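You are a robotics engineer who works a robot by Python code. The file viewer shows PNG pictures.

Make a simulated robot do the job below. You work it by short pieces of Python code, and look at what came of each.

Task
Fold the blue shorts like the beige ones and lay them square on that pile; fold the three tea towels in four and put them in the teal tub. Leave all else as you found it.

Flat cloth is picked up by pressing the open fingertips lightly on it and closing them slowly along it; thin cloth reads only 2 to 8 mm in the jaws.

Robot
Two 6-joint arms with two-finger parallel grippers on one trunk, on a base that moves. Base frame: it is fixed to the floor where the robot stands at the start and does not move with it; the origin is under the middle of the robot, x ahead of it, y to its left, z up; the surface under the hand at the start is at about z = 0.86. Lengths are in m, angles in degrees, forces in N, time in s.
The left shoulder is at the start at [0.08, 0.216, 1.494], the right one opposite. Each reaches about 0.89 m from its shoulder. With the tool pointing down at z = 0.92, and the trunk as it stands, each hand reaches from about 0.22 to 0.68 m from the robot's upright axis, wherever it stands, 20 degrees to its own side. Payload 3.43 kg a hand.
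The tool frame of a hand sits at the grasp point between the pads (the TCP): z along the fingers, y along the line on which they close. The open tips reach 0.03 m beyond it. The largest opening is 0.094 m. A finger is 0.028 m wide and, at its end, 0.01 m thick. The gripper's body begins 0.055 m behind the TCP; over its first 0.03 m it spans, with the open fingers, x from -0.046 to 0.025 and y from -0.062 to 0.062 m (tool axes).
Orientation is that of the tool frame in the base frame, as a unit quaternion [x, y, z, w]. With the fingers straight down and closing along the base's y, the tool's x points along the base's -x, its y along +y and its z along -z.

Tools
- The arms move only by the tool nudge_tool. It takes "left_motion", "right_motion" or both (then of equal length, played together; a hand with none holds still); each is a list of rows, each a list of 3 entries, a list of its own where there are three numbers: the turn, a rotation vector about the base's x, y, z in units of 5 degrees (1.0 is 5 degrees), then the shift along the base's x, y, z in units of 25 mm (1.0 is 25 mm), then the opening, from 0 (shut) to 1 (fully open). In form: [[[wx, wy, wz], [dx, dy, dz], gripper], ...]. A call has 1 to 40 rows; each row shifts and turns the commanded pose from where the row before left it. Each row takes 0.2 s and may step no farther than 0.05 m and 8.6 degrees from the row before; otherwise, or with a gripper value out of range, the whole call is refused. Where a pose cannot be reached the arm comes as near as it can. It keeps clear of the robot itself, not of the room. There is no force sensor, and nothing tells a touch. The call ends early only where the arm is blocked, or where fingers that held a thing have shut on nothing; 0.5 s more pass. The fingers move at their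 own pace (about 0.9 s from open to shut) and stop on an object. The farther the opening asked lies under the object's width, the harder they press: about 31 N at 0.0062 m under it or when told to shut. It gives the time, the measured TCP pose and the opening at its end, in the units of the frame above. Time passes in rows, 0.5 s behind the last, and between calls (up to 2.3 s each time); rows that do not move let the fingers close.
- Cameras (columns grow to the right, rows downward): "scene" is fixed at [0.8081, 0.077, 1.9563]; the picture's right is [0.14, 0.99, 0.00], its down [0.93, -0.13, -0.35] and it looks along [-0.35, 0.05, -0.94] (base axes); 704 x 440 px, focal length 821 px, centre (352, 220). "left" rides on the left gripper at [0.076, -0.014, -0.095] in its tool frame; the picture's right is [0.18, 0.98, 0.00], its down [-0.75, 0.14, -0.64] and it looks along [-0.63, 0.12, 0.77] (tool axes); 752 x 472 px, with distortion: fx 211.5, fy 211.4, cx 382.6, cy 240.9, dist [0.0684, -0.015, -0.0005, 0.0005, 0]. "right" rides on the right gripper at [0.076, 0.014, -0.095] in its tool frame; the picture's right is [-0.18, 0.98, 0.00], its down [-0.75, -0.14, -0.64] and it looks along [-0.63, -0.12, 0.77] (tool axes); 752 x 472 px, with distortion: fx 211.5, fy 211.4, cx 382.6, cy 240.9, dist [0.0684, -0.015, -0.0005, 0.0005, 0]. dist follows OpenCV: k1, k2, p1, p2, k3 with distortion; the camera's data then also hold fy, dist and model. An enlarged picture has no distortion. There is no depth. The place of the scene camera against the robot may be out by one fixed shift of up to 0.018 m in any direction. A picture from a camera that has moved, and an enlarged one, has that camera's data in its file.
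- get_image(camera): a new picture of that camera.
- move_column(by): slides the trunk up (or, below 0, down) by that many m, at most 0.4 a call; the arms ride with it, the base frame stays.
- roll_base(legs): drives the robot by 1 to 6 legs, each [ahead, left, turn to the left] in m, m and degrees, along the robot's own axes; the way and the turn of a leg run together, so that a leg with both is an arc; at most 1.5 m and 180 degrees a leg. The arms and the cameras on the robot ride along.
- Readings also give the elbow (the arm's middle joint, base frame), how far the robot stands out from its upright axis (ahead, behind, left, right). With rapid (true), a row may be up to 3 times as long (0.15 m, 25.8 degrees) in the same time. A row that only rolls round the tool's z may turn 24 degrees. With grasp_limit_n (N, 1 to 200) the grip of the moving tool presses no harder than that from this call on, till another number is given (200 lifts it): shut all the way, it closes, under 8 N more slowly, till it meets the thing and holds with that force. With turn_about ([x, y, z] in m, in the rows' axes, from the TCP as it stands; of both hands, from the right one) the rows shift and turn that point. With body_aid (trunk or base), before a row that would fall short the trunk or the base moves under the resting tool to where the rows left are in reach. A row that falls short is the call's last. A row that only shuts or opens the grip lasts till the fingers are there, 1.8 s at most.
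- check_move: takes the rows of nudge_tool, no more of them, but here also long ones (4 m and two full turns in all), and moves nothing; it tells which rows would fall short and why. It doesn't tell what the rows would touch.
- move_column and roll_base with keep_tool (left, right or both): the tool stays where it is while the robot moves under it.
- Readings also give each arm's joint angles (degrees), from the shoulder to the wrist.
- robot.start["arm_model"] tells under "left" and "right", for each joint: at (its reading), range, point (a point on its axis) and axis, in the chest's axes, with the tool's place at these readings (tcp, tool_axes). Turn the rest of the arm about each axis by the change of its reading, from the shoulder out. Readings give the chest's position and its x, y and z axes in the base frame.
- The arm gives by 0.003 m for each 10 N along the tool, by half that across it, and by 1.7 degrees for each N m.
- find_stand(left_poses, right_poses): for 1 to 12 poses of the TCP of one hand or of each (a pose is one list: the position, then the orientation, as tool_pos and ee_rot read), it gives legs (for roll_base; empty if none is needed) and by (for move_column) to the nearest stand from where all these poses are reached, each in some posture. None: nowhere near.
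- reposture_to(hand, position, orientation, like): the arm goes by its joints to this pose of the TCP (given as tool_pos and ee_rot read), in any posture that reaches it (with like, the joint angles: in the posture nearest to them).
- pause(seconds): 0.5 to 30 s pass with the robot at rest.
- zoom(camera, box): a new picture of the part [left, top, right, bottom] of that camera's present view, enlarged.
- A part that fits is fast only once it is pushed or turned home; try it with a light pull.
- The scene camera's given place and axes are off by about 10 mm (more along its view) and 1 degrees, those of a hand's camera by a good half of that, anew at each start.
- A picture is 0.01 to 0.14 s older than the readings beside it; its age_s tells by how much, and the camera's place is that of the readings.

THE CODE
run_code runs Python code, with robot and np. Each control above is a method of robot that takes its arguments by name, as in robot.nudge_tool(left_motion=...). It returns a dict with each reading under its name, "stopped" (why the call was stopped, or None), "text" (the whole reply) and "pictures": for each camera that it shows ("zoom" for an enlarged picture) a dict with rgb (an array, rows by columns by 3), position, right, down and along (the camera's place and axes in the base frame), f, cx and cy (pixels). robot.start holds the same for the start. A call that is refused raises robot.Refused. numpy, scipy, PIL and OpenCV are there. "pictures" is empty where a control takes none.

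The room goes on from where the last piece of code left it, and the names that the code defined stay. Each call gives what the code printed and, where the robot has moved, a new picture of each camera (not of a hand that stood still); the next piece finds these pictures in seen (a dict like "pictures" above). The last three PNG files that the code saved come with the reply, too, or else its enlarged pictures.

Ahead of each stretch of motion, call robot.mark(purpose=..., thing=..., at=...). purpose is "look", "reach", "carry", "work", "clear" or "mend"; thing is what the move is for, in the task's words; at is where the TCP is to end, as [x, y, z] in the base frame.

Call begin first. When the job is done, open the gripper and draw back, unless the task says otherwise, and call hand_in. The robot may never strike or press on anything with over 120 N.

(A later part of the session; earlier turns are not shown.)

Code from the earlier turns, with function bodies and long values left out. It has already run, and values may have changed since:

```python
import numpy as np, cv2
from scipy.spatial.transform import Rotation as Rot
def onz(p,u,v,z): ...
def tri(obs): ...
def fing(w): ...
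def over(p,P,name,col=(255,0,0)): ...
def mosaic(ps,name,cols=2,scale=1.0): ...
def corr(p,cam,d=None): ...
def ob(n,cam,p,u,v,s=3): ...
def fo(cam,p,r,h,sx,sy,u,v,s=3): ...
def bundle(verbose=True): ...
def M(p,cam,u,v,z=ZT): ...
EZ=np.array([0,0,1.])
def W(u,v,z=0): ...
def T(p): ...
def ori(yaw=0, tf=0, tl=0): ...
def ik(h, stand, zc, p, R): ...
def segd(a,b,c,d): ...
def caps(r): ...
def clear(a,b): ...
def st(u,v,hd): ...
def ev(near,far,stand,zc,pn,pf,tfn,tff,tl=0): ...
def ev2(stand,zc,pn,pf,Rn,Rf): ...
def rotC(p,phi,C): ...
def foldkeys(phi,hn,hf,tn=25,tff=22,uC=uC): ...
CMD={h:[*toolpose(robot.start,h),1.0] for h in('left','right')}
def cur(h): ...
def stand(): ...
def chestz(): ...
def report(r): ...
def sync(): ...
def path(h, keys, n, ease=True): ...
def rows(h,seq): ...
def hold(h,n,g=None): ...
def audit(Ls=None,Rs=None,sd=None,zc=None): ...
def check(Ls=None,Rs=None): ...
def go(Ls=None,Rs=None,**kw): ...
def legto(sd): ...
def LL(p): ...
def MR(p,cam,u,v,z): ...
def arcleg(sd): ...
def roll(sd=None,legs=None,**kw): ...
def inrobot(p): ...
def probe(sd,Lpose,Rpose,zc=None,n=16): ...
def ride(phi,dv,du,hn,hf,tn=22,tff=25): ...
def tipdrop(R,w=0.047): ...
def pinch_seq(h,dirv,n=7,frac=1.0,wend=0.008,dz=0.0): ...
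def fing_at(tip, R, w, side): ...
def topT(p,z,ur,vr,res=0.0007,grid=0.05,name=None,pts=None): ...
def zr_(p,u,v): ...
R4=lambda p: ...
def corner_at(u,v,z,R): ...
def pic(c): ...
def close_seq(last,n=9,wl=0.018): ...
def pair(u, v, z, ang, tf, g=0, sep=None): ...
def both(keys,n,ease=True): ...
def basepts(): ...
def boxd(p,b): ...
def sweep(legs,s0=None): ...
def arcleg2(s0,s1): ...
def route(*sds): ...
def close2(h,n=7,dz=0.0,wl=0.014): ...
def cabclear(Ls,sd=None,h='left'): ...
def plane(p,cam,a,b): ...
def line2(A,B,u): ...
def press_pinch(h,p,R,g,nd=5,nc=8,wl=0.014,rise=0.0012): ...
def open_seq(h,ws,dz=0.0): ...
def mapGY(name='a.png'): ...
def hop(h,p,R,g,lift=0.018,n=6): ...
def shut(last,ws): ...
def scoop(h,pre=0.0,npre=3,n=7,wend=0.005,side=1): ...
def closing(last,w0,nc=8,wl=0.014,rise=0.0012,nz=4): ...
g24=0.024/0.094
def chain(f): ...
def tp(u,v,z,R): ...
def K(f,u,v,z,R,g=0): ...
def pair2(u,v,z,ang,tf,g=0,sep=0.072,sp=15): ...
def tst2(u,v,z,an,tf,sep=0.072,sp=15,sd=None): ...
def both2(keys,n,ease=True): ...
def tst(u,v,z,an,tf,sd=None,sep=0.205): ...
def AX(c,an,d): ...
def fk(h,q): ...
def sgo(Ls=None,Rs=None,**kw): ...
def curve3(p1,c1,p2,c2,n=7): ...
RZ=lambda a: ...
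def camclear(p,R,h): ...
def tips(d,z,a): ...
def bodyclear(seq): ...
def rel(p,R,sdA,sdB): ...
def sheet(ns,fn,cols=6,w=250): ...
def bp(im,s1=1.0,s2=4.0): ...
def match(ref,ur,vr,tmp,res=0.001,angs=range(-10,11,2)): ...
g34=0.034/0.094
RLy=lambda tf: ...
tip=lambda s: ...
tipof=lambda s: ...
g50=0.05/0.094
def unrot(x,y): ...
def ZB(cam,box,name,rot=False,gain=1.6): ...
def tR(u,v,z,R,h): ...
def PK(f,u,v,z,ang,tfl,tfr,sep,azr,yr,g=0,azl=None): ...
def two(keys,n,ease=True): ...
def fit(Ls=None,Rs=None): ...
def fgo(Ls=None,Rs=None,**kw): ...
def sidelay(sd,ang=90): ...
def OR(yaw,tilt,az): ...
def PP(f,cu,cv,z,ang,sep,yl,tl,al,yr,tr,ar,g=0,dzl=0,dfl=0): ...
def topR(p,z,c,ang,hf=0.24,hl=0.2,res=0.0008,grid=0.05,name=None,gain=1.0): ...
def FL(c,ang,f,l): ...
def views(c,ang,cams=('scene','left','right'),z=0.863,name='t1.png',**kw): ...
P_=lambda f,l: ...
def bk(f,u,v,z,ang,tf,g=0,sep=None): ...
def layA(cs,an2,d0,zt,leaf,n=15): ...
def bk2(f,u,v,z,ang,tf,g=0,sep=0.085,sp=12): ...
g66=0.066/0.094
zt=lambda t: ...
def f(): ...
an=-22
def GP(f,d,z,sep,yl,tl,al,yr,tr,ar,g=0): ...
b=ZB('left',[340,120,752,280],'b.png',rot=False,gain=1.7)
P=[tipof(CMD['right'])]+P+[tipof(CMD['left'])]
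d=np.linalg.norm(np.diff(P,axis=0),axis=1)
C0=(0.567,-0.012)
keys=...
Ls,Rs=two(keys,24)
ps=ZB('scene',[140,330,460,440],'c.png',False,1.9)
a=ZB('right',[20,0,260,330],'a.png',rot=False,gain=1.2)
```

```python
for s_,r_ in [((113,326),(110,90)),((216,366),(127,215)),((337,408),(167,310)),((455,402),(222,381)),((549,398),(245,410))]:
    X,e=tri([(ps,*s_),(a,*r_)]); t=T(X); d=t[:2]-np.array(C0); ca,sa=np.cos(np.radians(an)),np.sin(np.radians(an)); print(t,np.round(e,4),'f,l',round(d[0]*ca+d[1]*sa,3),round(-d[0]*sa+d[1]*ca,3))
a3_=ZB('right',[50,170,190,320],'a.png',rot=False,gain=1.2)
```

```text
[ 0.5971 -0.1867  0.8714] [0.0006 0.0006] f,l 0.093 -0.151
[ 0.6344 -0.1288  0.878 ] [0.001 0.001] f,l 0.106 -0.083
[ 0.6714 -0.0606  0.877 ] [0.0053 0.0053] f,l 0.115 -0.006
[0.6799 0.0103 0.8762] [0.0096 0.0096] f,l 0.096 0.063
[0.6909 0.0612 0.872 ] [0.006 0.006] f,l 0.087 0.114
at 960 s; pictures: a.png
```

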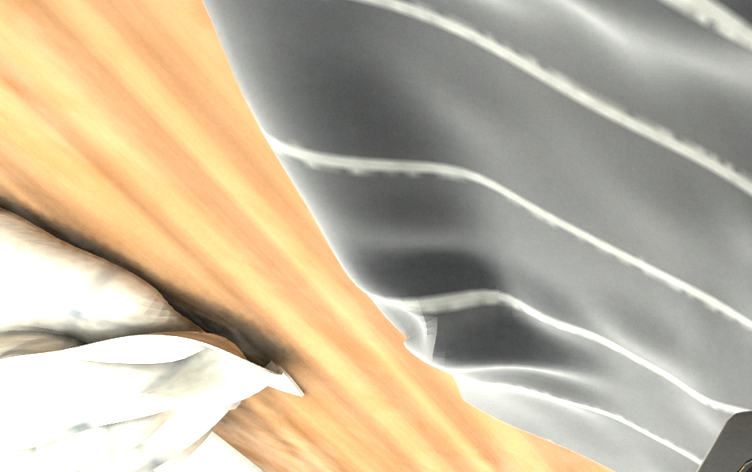

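```python
sd=stand(); zc=chestz()
def pairI(u,v,z,ang,tf,g=0,sep=None):
    # like pair, but the left hand turned by half a turn (camera inward)
    a_,b_=pair(u,v,z,ang,tf,g,sep); return (a_[0],a_[1]*Rot.from_euler('z',180,degrees=True),a_[2]),b_
def bkI(f,u,v,z,ang,tf,g=0,sep=None):
    a_,b_=pairI(u,v,z,ang,tf,g,sep); return (f,*a_),(f,*b_)
def mg(pp):
    a_=ik('left',sd,zc,*pp[0][:2]); b_=ik('right',sd,zc,*pp[1][:2]); return (round(a_['m']),round(b_['m']),round(a_['q'][0]),round(b_['q'][0]),round(clear(a_,b_),3))
print('pinch',mg(pairI(*AX(C0,an,-0.014),0.8585,an,0,0,0.315)))
for a1 in(-35,-40,-45):
  for cs in((0.585,-0.06),(0.60,-0.05),(0.60,-0.07)):
    cr=[FL(cs,a1,f_,l_) for f_ in(-0.0725,0.0725) for l_ in(-0.2075,0.2075)]
    print(a1,cs,'top',mg(pairI(*AX(cs,a1,0.085),1.025,a1,22,0,0.319)),'end',mg(pairI(*AX(cs,a1,-0.077),0.876,a1,36,0,0.319)),'ret',mg(pairI(*AX(cs,a1,-0.098),0.897,a1,30,0,0.319)),'f2',mg(pair2(*cs,0.861,a1+90,0,0,0.085,12)),'vmin',round(min(c[1] for c in cr),3),'far',np.round(max(cr),3))
```

```text
pinch (27, 25, -8, -16, np.float64(0.155))
-35 (0.585, -0.06) top (26, 14, -15, -9, np.float64(0.159)) end (53, 31, -1, -56, np.float64(0.159)) ret (46, 26, 0, -56, np.float64(0.159)) f2 (38, 24, -34, -15, np.float64(0.033)) vmin -0.272 far [0.763 0.068]
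-35 (0.6, -0.05) top (27, 14, -13, -10, np.float64(0.159)) end (55, 31, 1, -55, np.float64(0.159)) ret (47, 26, 1, -55, np.float64(0.158)) f2 (38, 26, -31, -16, np.float64(0.033)) vmin -0.262 far [0.778 0.078]
-35 (0.6, -0.07) top (28, 15, -16, -7, np.float64(0.159)) end (55, 34, -2, -51, np.float64(0.159)) ret (48, 28, -2, -51, np.float64(0.159)) f2 (38, 25, -34, -13, np.float64(0.033)) vmin -0.282 far [0.778 0.058]
-40 (0.585, -0.06) top (27, 12, -15, -11, np.float64(0.159)) end (56, 25, 1, -60, np.float64(0.146)) ret (46, 21, 1, -60, np.float64(0.143)) f2 (38, 24, -33, -14, np.float64(0.033)) vmin -0.266 far [0.774 0.052]
-40 (0.6, -0.05) top (28, 12, -14, -13, np.float64(0.159)) end (55, 25, 2, -58, np.float64(0.14)) ret (45, 21, 2, -58, np.float64(0.137)) f2 (38, 26, -30, -15, np.float64(0.033)) vmin -0.256 far [0.789 0.062]
-40 (0.6, -0.07) top (29, 13, -16, -9, np.float64(0.159)) end (57, 28, -1, -55, np.float64(0.152)) ret (47, 23, -1, -55, np.float64(0.149)) f2 (38, 25, -33, -13, np.float64(0.033)) vmin -0.276 far [0.789 0.042]
-45 (0.585, -0.06) top (27, 10, -16, -14, np.float64(0.159)) end (53, 20, 1, -62, np.float64(0.126)) ret (44, 17, 1, -62, np.float64(0.121)) f2 (38, 24, -31, -14, np.float64(0.033)) vmin -0.258 far [0.783 0.035]
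-45 (0.6, -0.05) top (28, 10, -15, -15, np.float64(0.159)) end (53, 21, 3, -60, np.float64(0.12)) ret (43, 17, 3, -60, np.float64(0.115)) f2 (38, 26, -29, -15, np.float64(0.033)) vmin -0.248 far [0.798 0.045]
-45 (0.6, -0.07) top (29, 11, -17, -11, np.float64(0.159)) end (54, 23, 0, -58, np.float64(0.132)) ret (45, 19, 0, -58, np.float64(0.129)) f2 (38, 25, -32, -12, np.float64(0.033)) vmin -0.268 far [0.798 0.025]
at 960 s; pictures: none, as the robot has not moved
```

```python
tl0=T(tipof(CMD['left'])); tr0=T(tipof(CMD['right'])); RL=CMD['left'][1]; RR=CMD['right'][1]; g20=0.02/0.094
dv=lambda a_,d:np.array([np.cos(np.radians(a_)),np.sin(np.radians(a_))])*d
SEP=0.315; cm=FL(C0,an,-0.014,-0.004)
e=bkI(1,*cm,0.90,an,0,g50)
Ls=[(CMD['left'][0]-EZ*0.003,RL,0.12),(CMD['left'][0]-EZ*0.005,RL,g20)]; Rs=[(CMD['right'][0]-EZ*0.003,RR,0.12),(CMD['right'][0]-EZ*0.006,RR,g20)]
def f():
    CMD['left']=list(Ls[-1]); CMD['right']=list(Rs[-1])
    a_=path('left',[K(1,*(tl0[:2]+dv(100,0.032)),0.869,OR(170,14,-50),g20)],4); b_=path('right',[K(1,*(tr0[:2]+dv(205,0.028)),0.8665,OR(105,6,0),g20)],4)
    CMD['left']=list(a_[-1]); CMD['right']=list(b_[-1])
    c_=path('left',[K(0.25,*(tl0[:2]+dv(90,0.035)),0.91,OR(148,10,-50),0.3),e[0]],14,ease=False)
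    d_=path('right',[K(0.25,*(tr0[:2]+dv(215,0.02)),0.91,OR(98,6,0),0.3),e[1]],14,ease=False)
    return a_+c_,b_+d_
a_,b_=chain(f); Ls+=a_; Rs+=b_
audit(Ls,Rs); print(min(ik('right',sd,zc,p,R)['q'][0] for p,R,g in Rs))
robot.mark(purpose='reach',thing='dark grey tea towel: let go, then its middle line',at=LL(Ls[-1][0]))
r=fgo(Ls,Rs)
views(cm,an,hf=0.19,hl=0.25,res=0.0009,gain=1.5)
```

```text
margin L,R [ 9.3 17.4] at [ 0 19] clear 0.155 at 19 elbow z 1.129
   left max step 24.5 mm 8.6 deg
   right max step 21.5 mm 3.6 deg
-45.58554958897224
t 965.0 stopped: None | stand [ 0.1267 -0.0182] -0.1 zc 1.493
   left [0.6113 0.1359 0.9307] w 0.0489 err mm [-0.3  0.3  0.7] 0.5 q [-8.4, 8.0, 0.0, 88.1, -0.3, -95.8, 76.2]
   right [ 0.4937 -0.1574  0.9305] w 0.0507 err mm [ 0.3 -0.9  0.5] 0.4 q [-15.3, -9.4, 0.0, 107.1, 0.2, -97.7, -53.1]
at 965 s; pictures: scene, right, left, t1.png
```

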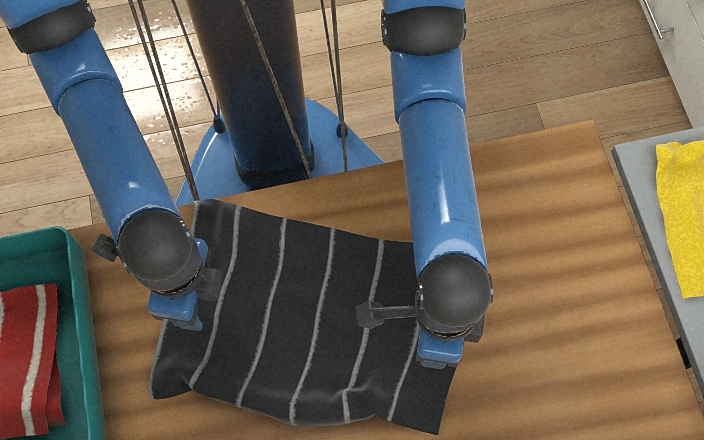

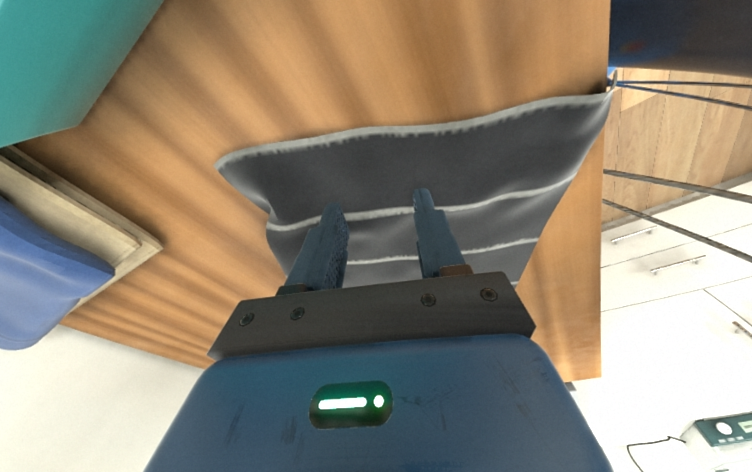

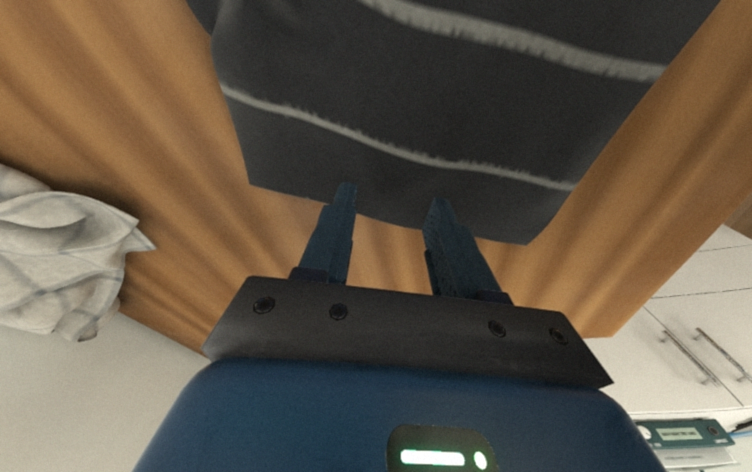

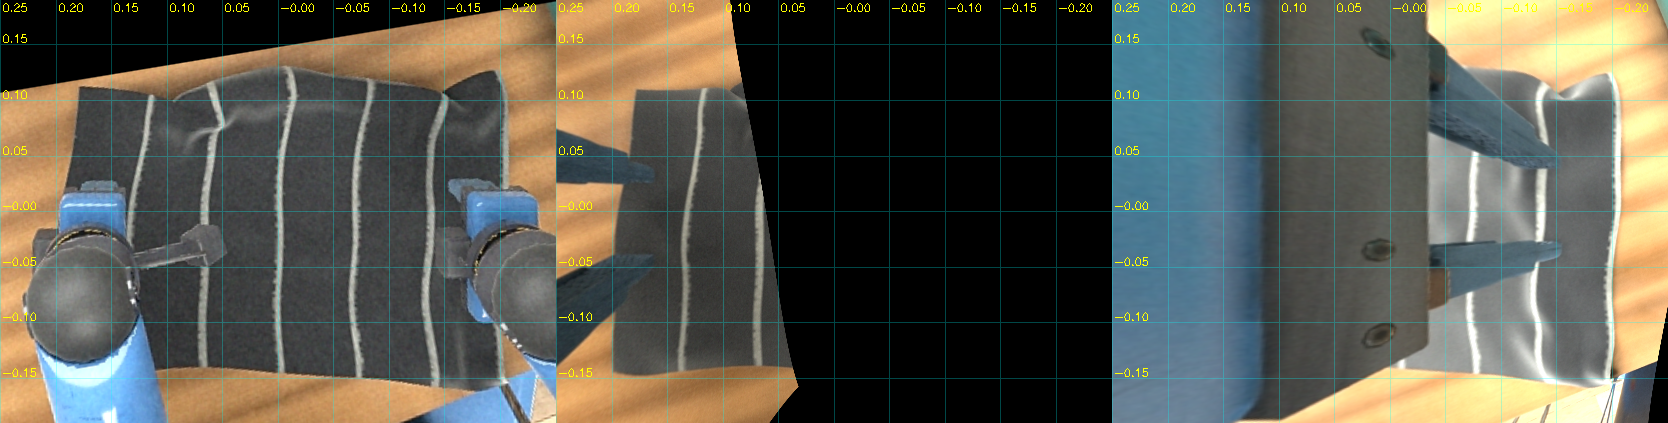

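```python
b=ZB('left',[190,20,340,215],'b.png',rot=False,gain=2.4)
b2=ZB('left',[230,160,310,215],'a.png',rot=False,gain=2.4)
ps=ZB('scene',[340,375,460,440],'c.png',False,2.0)
```

```text
at 965 s; pictures: b.png, a.png, c.png
```

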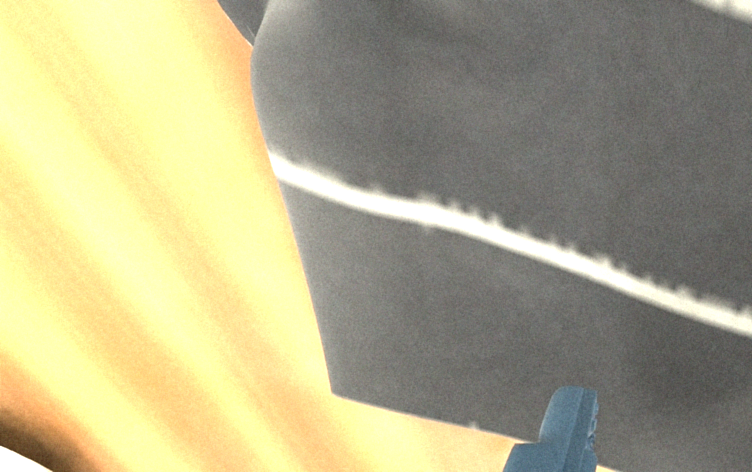

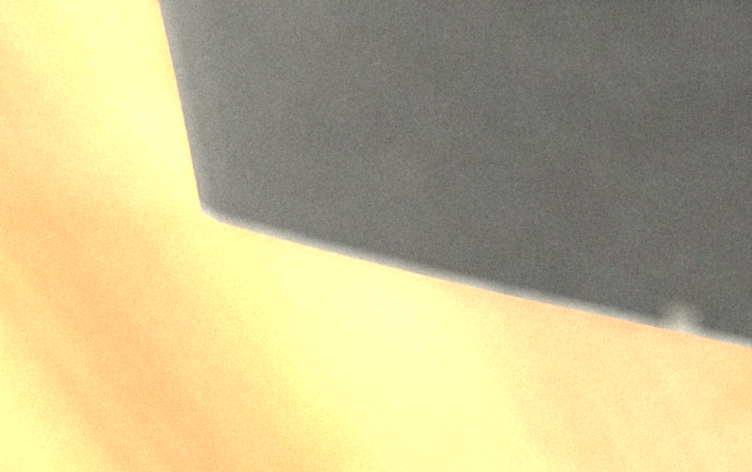

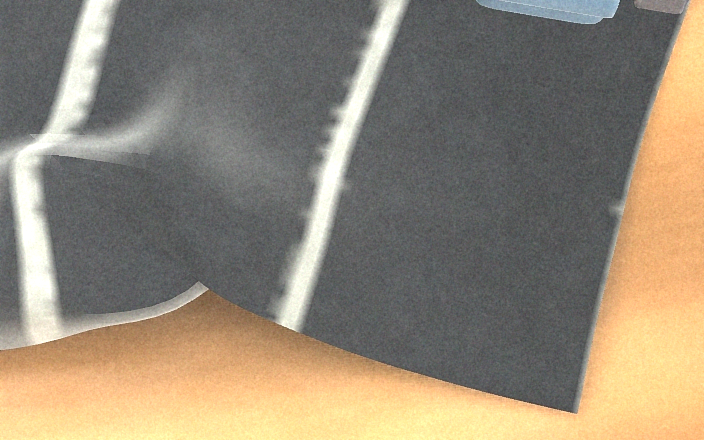

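```python
g56=0.056/0.094
an1=an-1.3; cp=FL(cm,an,-0.0095,-0.006); SEP=0.315
(pl_,Rl_,_),(pr_,Rr_,_)=pairI(*cp,0.8585,an1,0,g56)
Ls=press_pinch('left',pl_,Rl_,g56,nd=5,nc=9,rise=0.0008); Rs=press_pinch('right',pr_,Rr_,g56,nd=5,nc=9,rise=0.0008)
robot.mark(purpose='reach',thing='dark grey tea towel: pinch its middle line',at=LL(pl_))
r=fgo(Ls,Rs)
```

```text
t 971.2 stopped: None | stand [ 0.1267 -0.0182] -0.1 zc 1.493
   left [0.6037 0.1314 0.8915] w 0.0021 err mm [ 0.  -0.8  2.2] 0.4 q [-9.2, 7.3, 0.0, 81.8, -0.3, -88.9, 76.0]
   right [ 0.4789 -0.1569  0.8915] w 0.0023 err mm [-0.3  0.2  2.2] 0.3 q [-16.5, -11.3, 0.0, 101.8, -0.2, -90.6, -50.5]
at 971 s; pictures: scene, right, left
```

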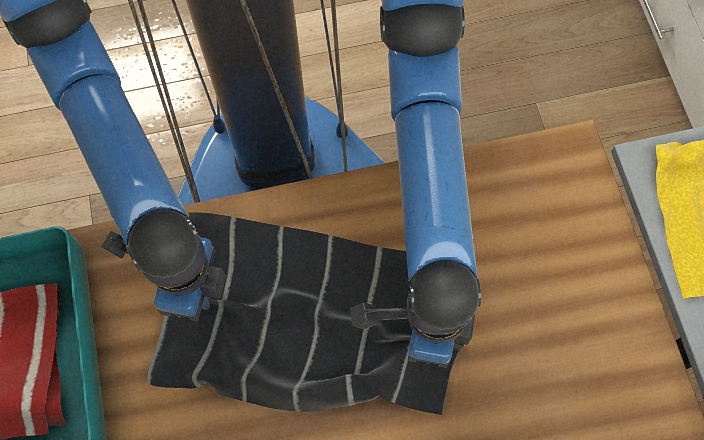

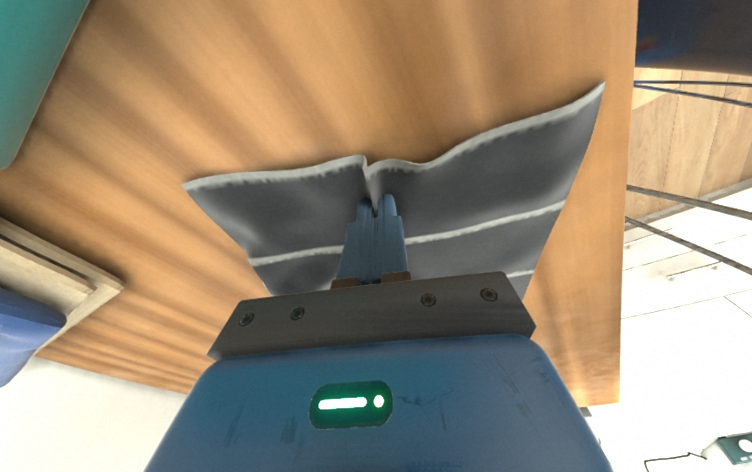

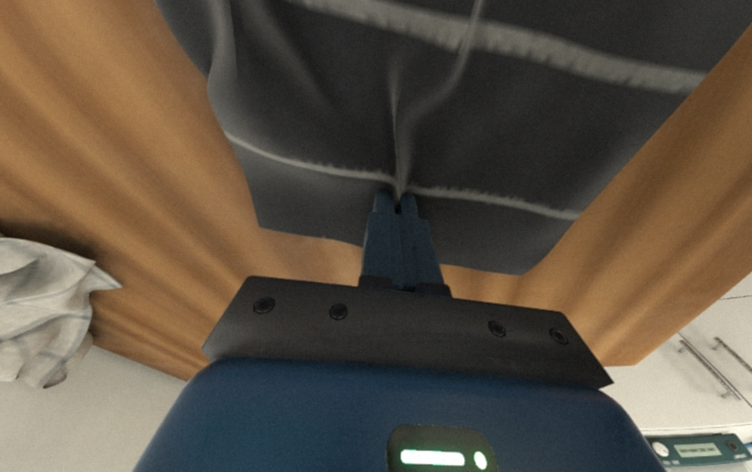

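```python
cs=(0.595,-0.062); a1=-35; SEP=0.321
Ls,Rs=two([bkI(0.45,0.585,-0.045,0.95,-27,6,0,0.318),bkI(1,*AX(cs,a1,0.08),1.03,a1,22)],13)
audit(Ls,Rs)
robot.mark(purpose='work',thing='dark grey tea towel: first fold',at=LL(Ls[-1][0]))
r=fgo(Ls,Rs)
```

```text
margin L,R [17.8 11.1] at [6 8] clear 0.155 at 0 elbow z 1.129
   left max step 22.9 mm 2.9 deg
   right max step 19.4 mm 2.9 deg
t 974.3 stopped: None | stand [ 0.1267 -0.0182] -0.1 zc 1.493
   left [0.7435 0.0293 1.0595] w 0.0021 err mm [ 0.2 -0.7  1.7] 0.4 q [-14.4, 23.1, 0.0, 87.2, 7.3, -89.4, 70.7]
   right [ 0.5598 -0.2342  1.0589] w 0.0023 err mm [ 0.7 -1.3  1.1] 0.2 q [-9.1, -6.4, 0.0, 125.1, -15.3, -102.1, -51.6]
at 975 s; pictures: scene, right, left
```

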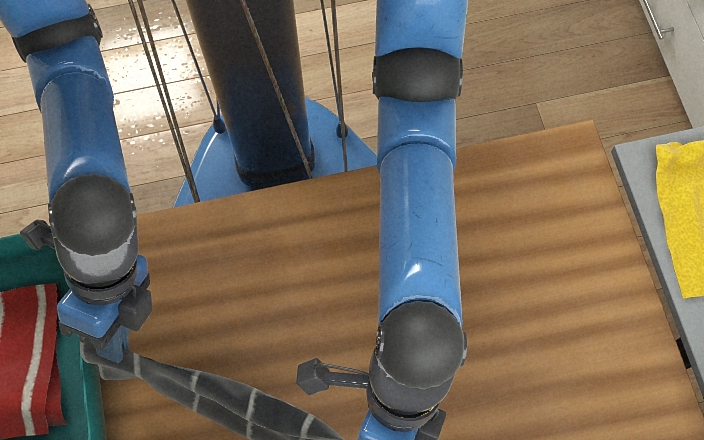

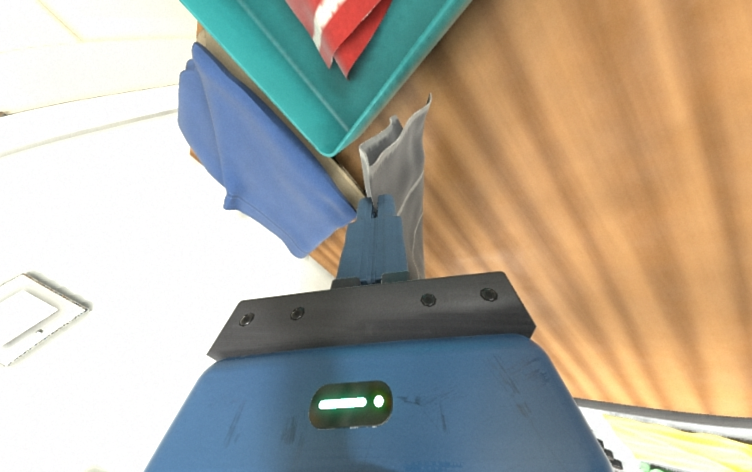

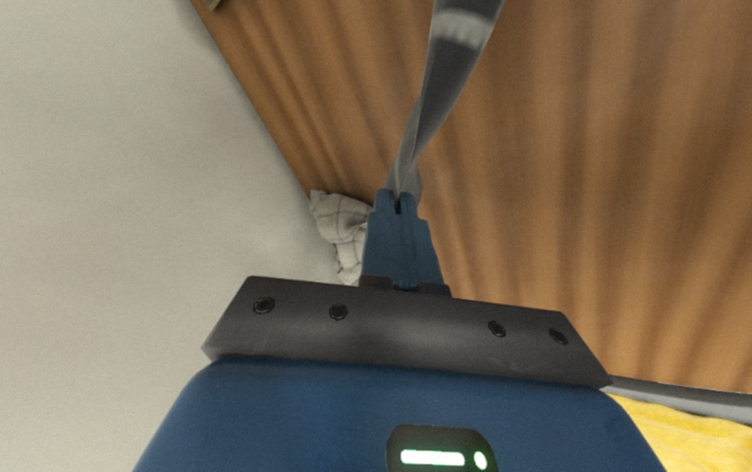

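```python
a=ZB('right',[330,70,480,290],'a.png',rot=False,gain=1.1)
b=ZB('left',[350,0,530,220],'b.png',rot=False,gain=2.2)
pr=corr(pic('right'),'right')
for z in(0.88,0.895,0.91): print(z,T(onz(pr,430,95,z)),T(onz(pr,395,118,z)))
print(T(tipof(CMD['right'])))
```

```text
0.88 [ 0.5389 -0.2758  0.88  ] [ 0.5819 -0.2859  0.88  ]
0.895 [ 0.5349 -0.2755  0.895 ] [ 0.5754 -0.285   0.895 ]
0.91 [ 0.5309 -0.2752  0.91  ] [ 0.569  -0.2841  0.91  ]
[ 0.5685 -0.2394  1.03  ]
at 976 s; pictures: a.png, b.png
```

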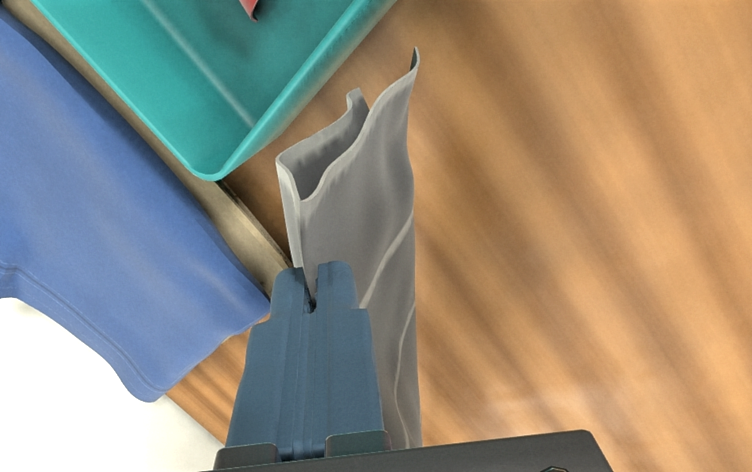

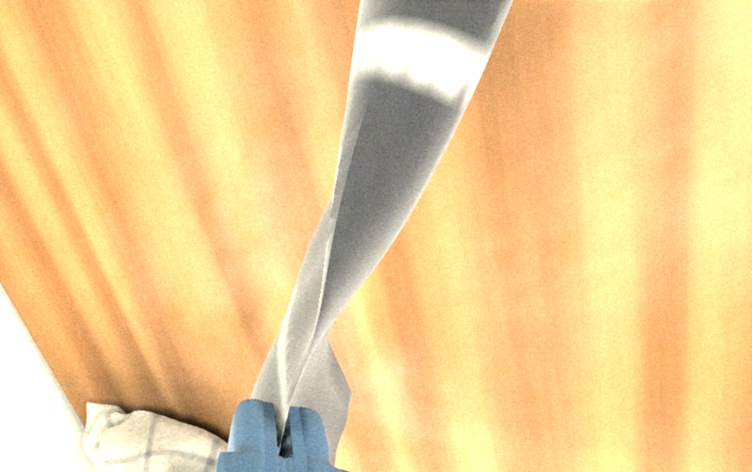

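```python
keys=[bkI(0.16,*AX(cs,a1,0.074),0.997,a1,24),bkI(0.42,*AX(cs,a1,0.025),0.972,a1,28),bkI(0.74,*AX(cs,a1,-0.04),0.918,a1,32),bkI(1,*AX(cs,a1,-0.082),0.876,a1,34)]
Ls,Rs=two(keys,14)
def f():
    CMD['left']=list(Ls[-1]); CMD['right']=list(Rs[-1])
    a=[(Ls[-1][0],Ls[-1][1],x) for x in(0.15,g24,g24)]; b=[(Rs[-1][0],Rs[-1][1],x) for x in(0.15,g24,g24)]
    CMD['left']=list(a[-1]); CMD['right']=list(b[-1])
    c,d=two([bkI(0.5,*AX(cs,a1,-0.102),0.897,a1,28,g24),bkI(1,*AX(cs,a1,-0.085),0.95,a1,12,g34)],7)
    return a+c,b+d
a_,b_=chain(f); Ls+=a_; Rs+=b_
audit(Ls,Rs); print(min(ik('right',stand(),chestz(),p,R)['q'][0] for p,R,g in Rs), min(camclear(p,R,'right') for p,R,g in Rs))
robot.mark(purpose='work',thing='dark grey tea towel: first fold',at=LL(Ls[13][0]))
r=fgo(Ls,Rs)
views(AX(cs,a1,-0.025),a1,hf=0.13,hl=0.25,res=0.0009,gain=1.5)
ps=ZB('scene',[120,250,470,440],'c.png',False,1.9)
```

```text
margin L,R [20.8 15.6] at [23  0] clear 0.161 at 0 elbow z 1.129
   left max step 24.9 mm 5.2 deg
   right max step 24.9 mm 5.2 deg
-55.32457680794817 0.111
t 982.4 stopped: None | stand [ 0.1266 -0.0181] -0.2 zc 1.493
   left [0.6121 0.1214 0.9811] w 0.0351 err mm [-0.2 -0.5  1.8] 0.2 q [-7.5, 3.1, 0.0, 102.3, 5.4, -94.8, 63.6]
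   right [ 0.4284 -0.1421  0.9808] w 0.0338 err mm [ 0.3 -0.9  1.5] 0.3 q [-32.4, -21.2, 0.0, 125.0, -10.9, -99.0, -25.0]
at 982 s; pictures: scene, right, left, t1.png, c.png
```

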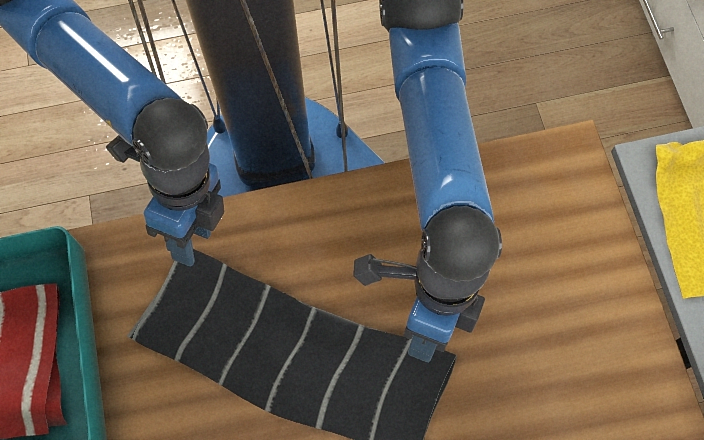

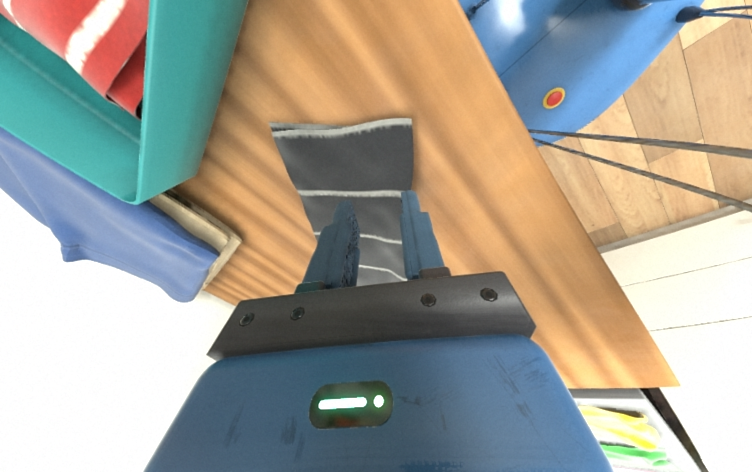

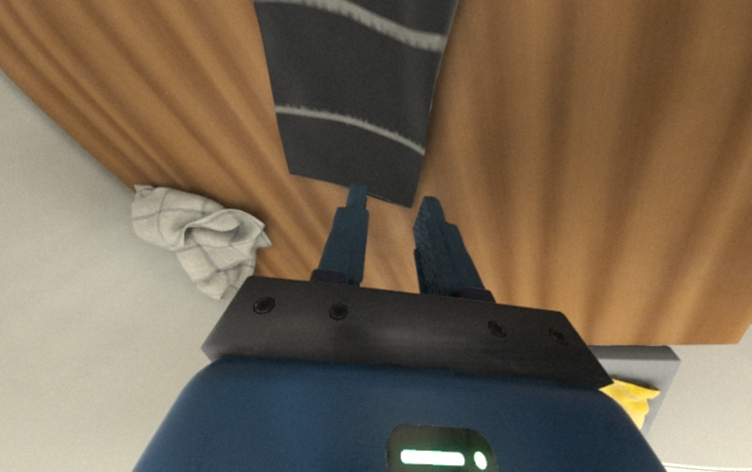

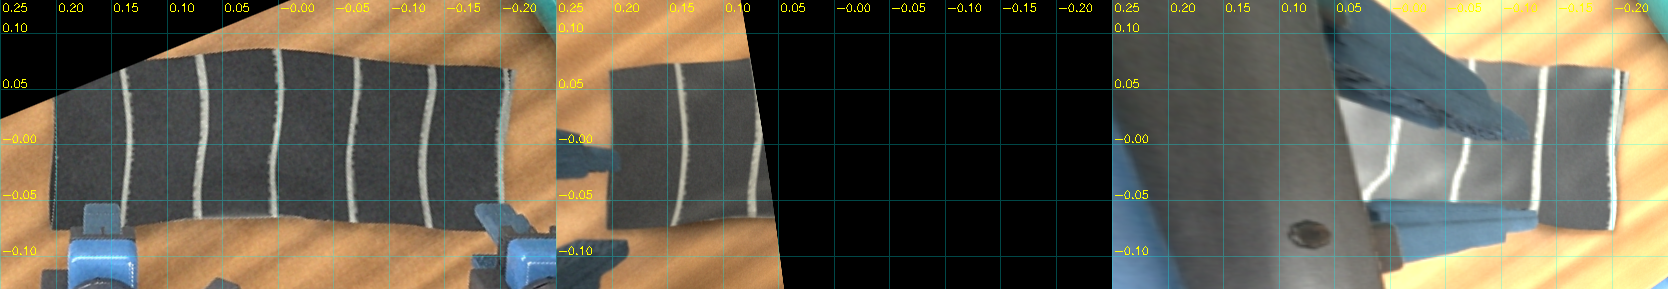

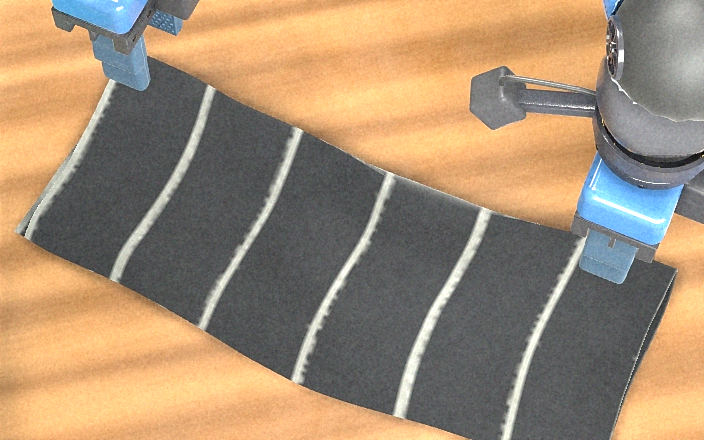

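```python
a3=a1+90; c2=FL(AX(cs,a1,-0.025),a1,0.009,0.001); print(c2)
kl=K(0.5,0.585,0.07,0.955,OR(10,8,-30),0.55); kr=K(0.5,0.53,-0.135,0.955,OR(100,8,30),0.55)
Ls,Rs=two([(kl,kr),bk2(1,*c2,0.895,a3,0,g66)],15,ease=False)
audit(Ls,Rs)
robot.mark(purpose='reach',thing='dark grey tea towel: middle of the strip',at=LL(Ls[-1][0]))
r=fgo(Ls,Rs)
views(c2,a3,hf=0.24,hl=0.14,gain=1.5)
```

```text
(np.float64(0.5824671437277271), np.float64(-0.052003624974094276))
margin L,R [16.2 13.8] at [ 7 10] clear 0.032 at 12 elbow z 1.129
   left max step 20.6 mm 6.1 deg
   right max step 20.8 mm 6.5 deg
t 986.0 stopped: None | stand [ 0.1267 -0.0182] -0.2 zc 1.493
   left [ 0.5427 -0.025   0.9256] w 0.0663 err mm [ 0.2 -0.9  1.3] 0.3 q [-33.0, 0.1, 0.0, 95.7, 0.5, -83.8, -2.1]
   right [ 0.623  -0.0803  0.9258] w 0.0658 err mm [ 0.7 -0.3  1.5] 0.5 q [-16.5, 19.0, 0.0, 71.1, 9.3, -98.0, -128.1]
at 986 s; pictures: scene, right, left, t1.png
```

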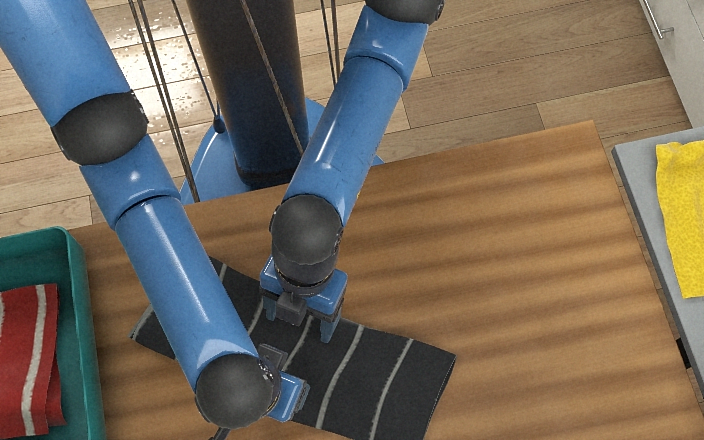

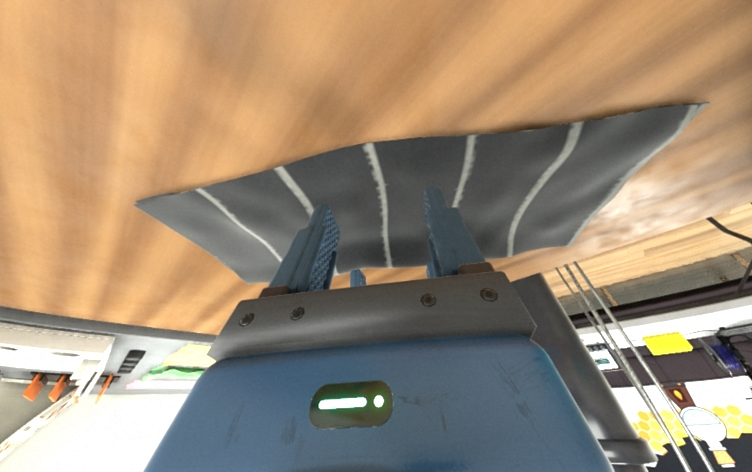

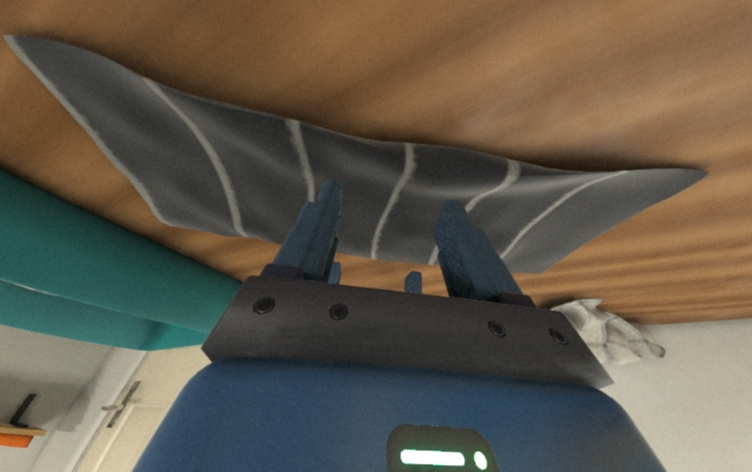

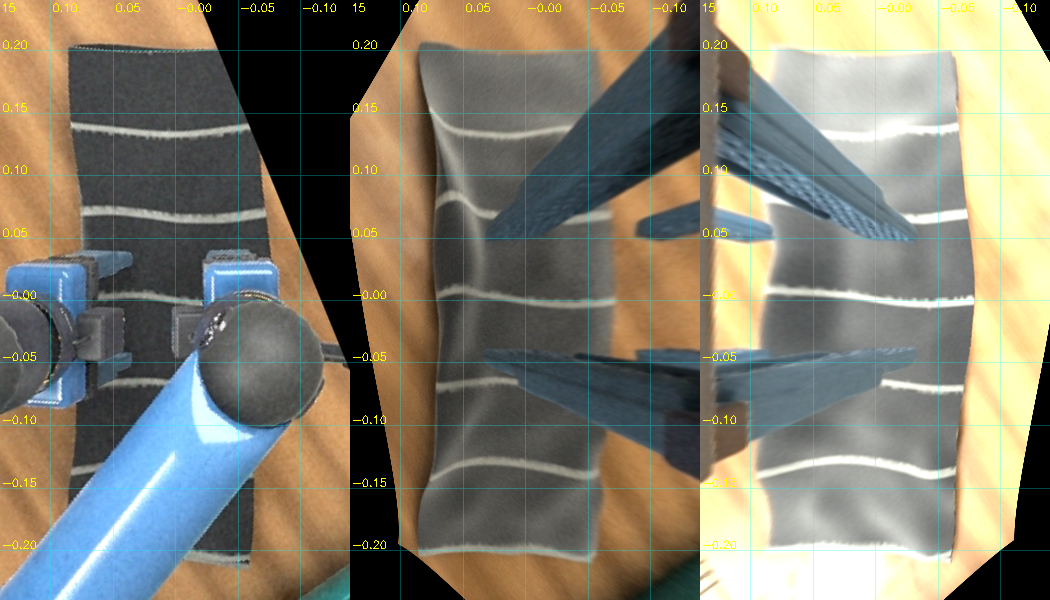

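```python
c2=FL(c2,a3,0.0,0.001)
(pl_,Rl_,_),(pr_,Rr_,_)=pair2(*c2,0.8610,a3,0,g66,0.085,12)
Ls=press_pinch('left',pl_,Rl_,g66,nd=5,nc=9,wl=0.016,rise=0.0008); Rs=press_pinch('right',pr_,Rr_,g66,nd=5,nc=9,wl=0.016,rise=0.0008)
robot.mark(purpose='reach',thing='dark grey tea towel: pinch the middle of the strip',at=LL(pl_))
r=fgo(Ls,Rs)
Ls,Rs=two([bk2(0.35,0.585,-0.055,0.96,52,10),bk2(0.65,0.625,-0.045,1.07,34,30),bk2(1,0.655,-0.026,1.14,0,42)],18)
audit(Ls,Rs)
```

```text
t 998.4 stopped: None | stand [ 0.1267 -0.0182] -0.1 zc 1.493
   left [ 0.5417 -0.0243  0.8947] w 0.0065 err mm [ 0.1 -0.8  3.6] 0.6 q [-32.9, 0.0, 0.0, 90.2, 0.5, -77.6, -2.0]
   right [ 0.6221 -0.08    0.8945] w 0.0117 err mm [ 0.5 -0.5  3.4] 0.3 q [-16.6, 19.7, 0.0, 64.4, 9.0, -91.7, -128.9]
margin L,R [14.3 11.2] at [9 7] clear 0.031 at 14 elbow z 1.131
   left max step 29.3 mm 7.4 deg
   right max step 27.9 mm 7.4 deg
at 998 s; pictures: scene, right, left
```

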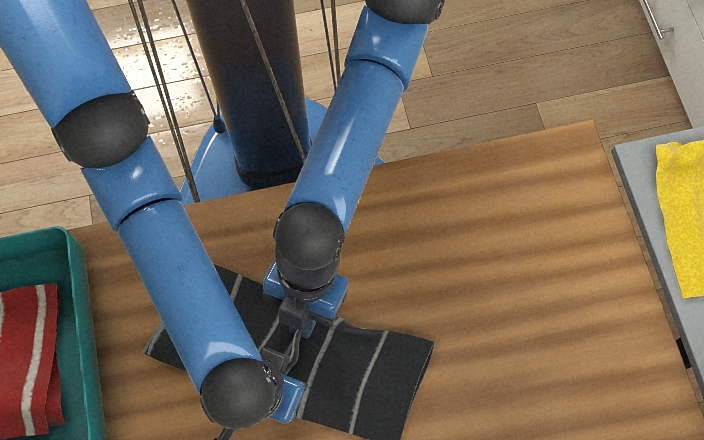

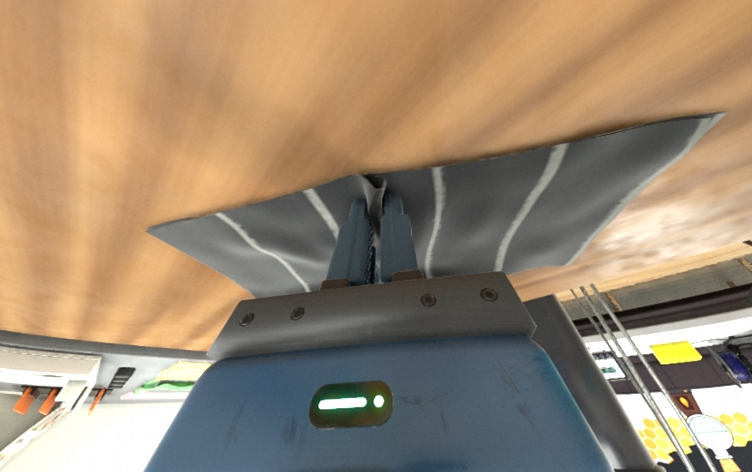

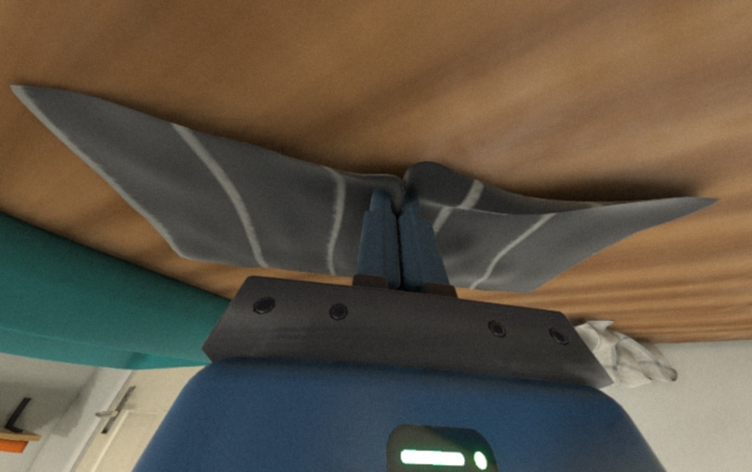

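```python
a=ZB('right',[320,150,440,240],'a.png',rot=True,gain=1.7)
b=ZB('left',[335,145,465,240],'b.png',rot=True,gain=2.2)
```

```text
at 998 s; pictures: a.png, b.png
```

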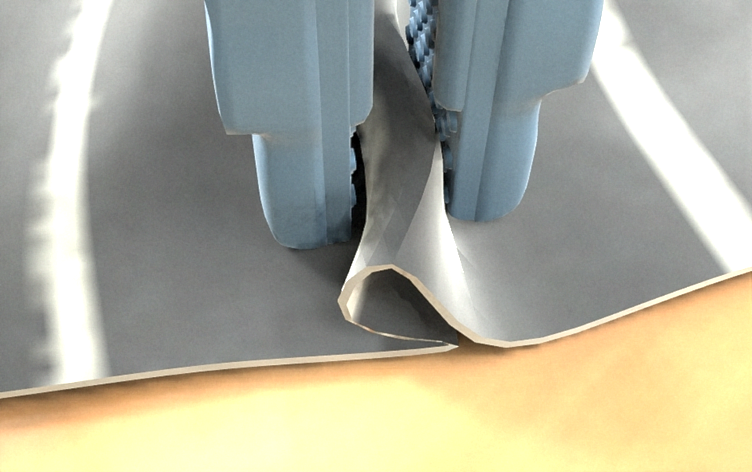

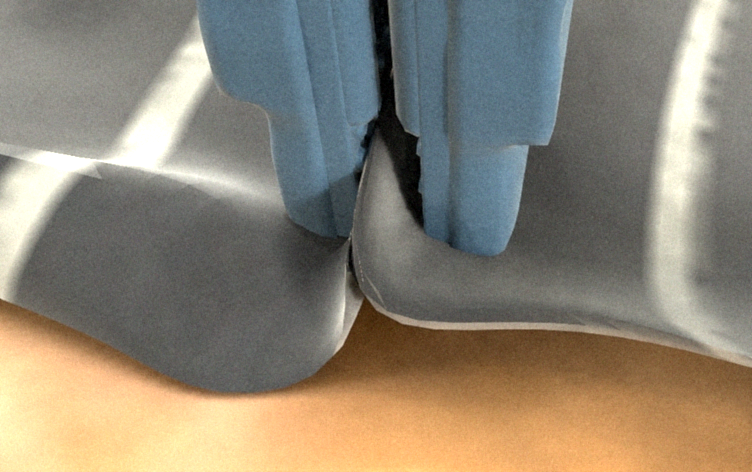

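```python
robot.mark(purpose='work',thing='dark grey tea towel: second fold',at=LL(Ls[-1][0]))
r=fgo(Ls,Rs)
a=ZB('right',[320,30,600,290],'a.png',rot=False,gain=1.3)
b=ZB('left',[220,40,460,290],'b.png',rot=False,gain=2.0)
```

```text
t 1002.6 stopped: None | stand [ 0.1267 -0.0182] -0.1 zc 1.493
   left [0.6361 0.0226 1.1638] w 0.0034 err mm [ 0.8 -0.   2. ] 0.4 q [-23.5, 3.0, 0.0, 127.9, -3.8, -87.5, -72.5]
   right [ 0.6362 -0.076   1.1631] w 0.0109 err mm [ 1.  -1.2  1.3] 0.4 q [-21.7, 2.5, 0.0, 128.4, -2.5, -87.7, -74.2]
at 1004 s; pictures: scene, right, left, a.png, b.png
```

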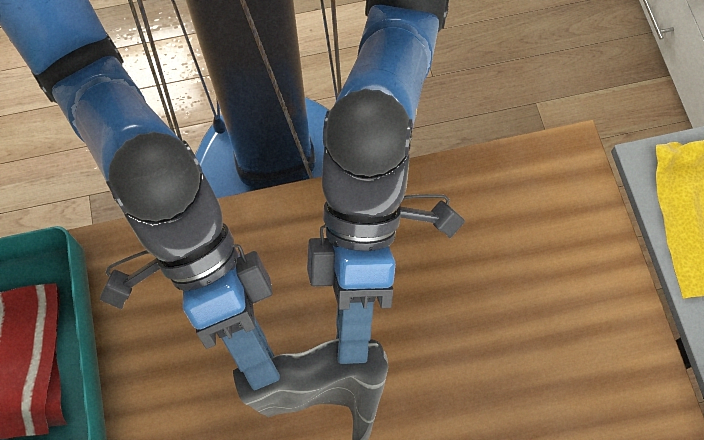

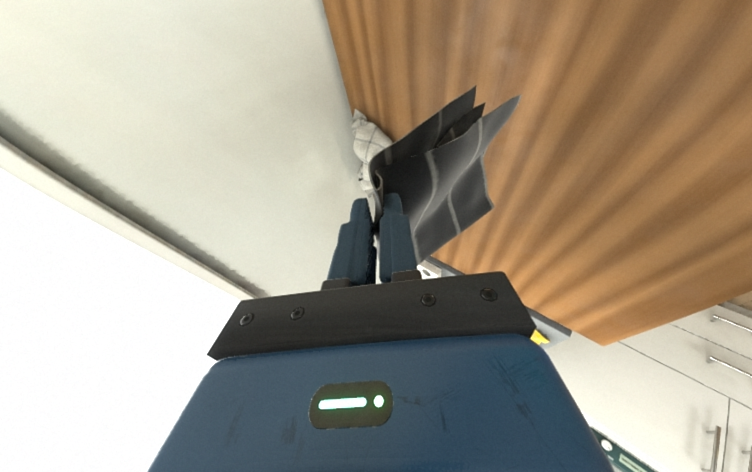

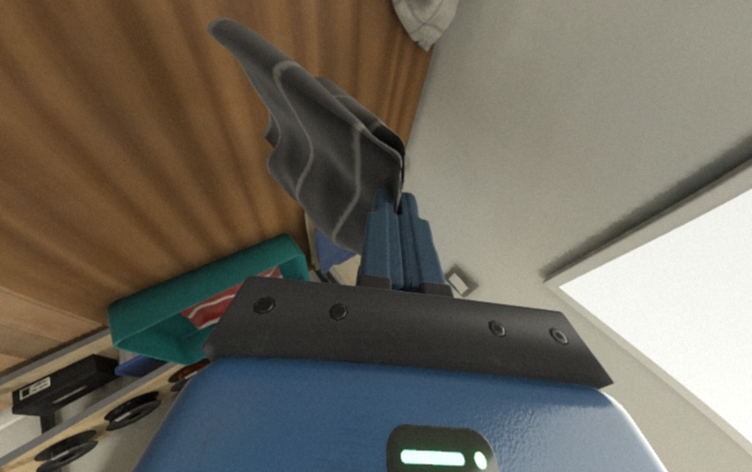

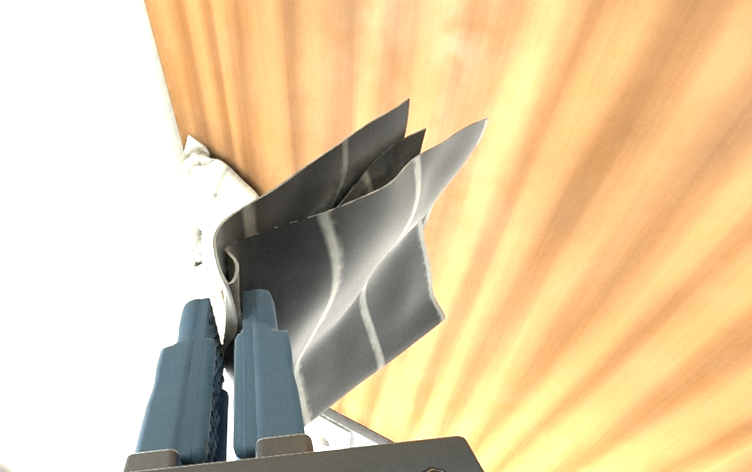

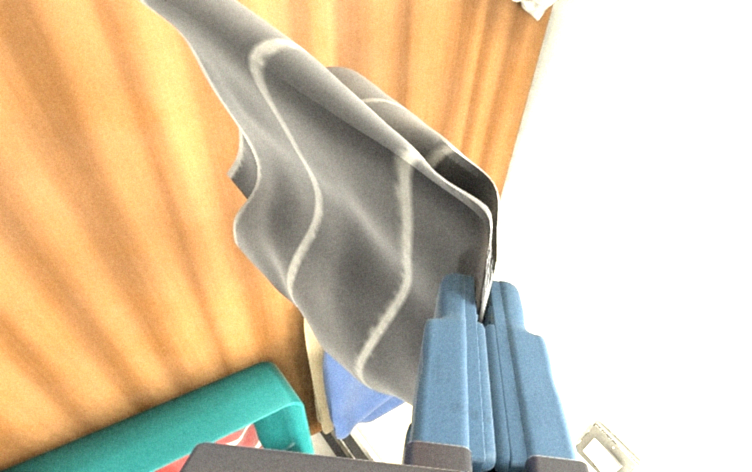

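```python
ps=ZB('scene',[215,325,405,440],'c.png',False,1.7)
b=ZB('left',[190,0,430,270],'b.png',rot=False,gain=2.2)
pl=corr(pic('left'),'left'); pr=corr(pic('right'),'right')
X,e=tri([(pl,211,22),(pr,494,207)]); print('near leaf left corner',T(X),e)
X,e=tri([(pl,269,165),(pr,518,96)]); print('near leaf right corner',T(X),e)
X,e=tri([(pl,265,136),(pr,475,86)]); print('far leaf right corner?',T(X),e)
X,e=tri([(pl,265,136),(pr,484,103)]); print('far leaf right corner2?',T(X),e)
```

```text
near leaf left corner [0.6229 0.0598 0.9604] [0.0018851800685203554, 0.0018851800685204412]
near leaf right corner [ 0.6382 -0.0703  0.9432] [0.0006730215299246671, 0.0006730215299245411]
far leaf right corner? [ 0.6759 -0.0624  0.9058] [0.02126530378975315, 0.021265303789753172]
far leaf right corner2? [ 0.6645 -0.0516  0.9186] [0.013469744777286389, 0.01346974477728666]
at 1004 s; pictures: c.png, b.png
```

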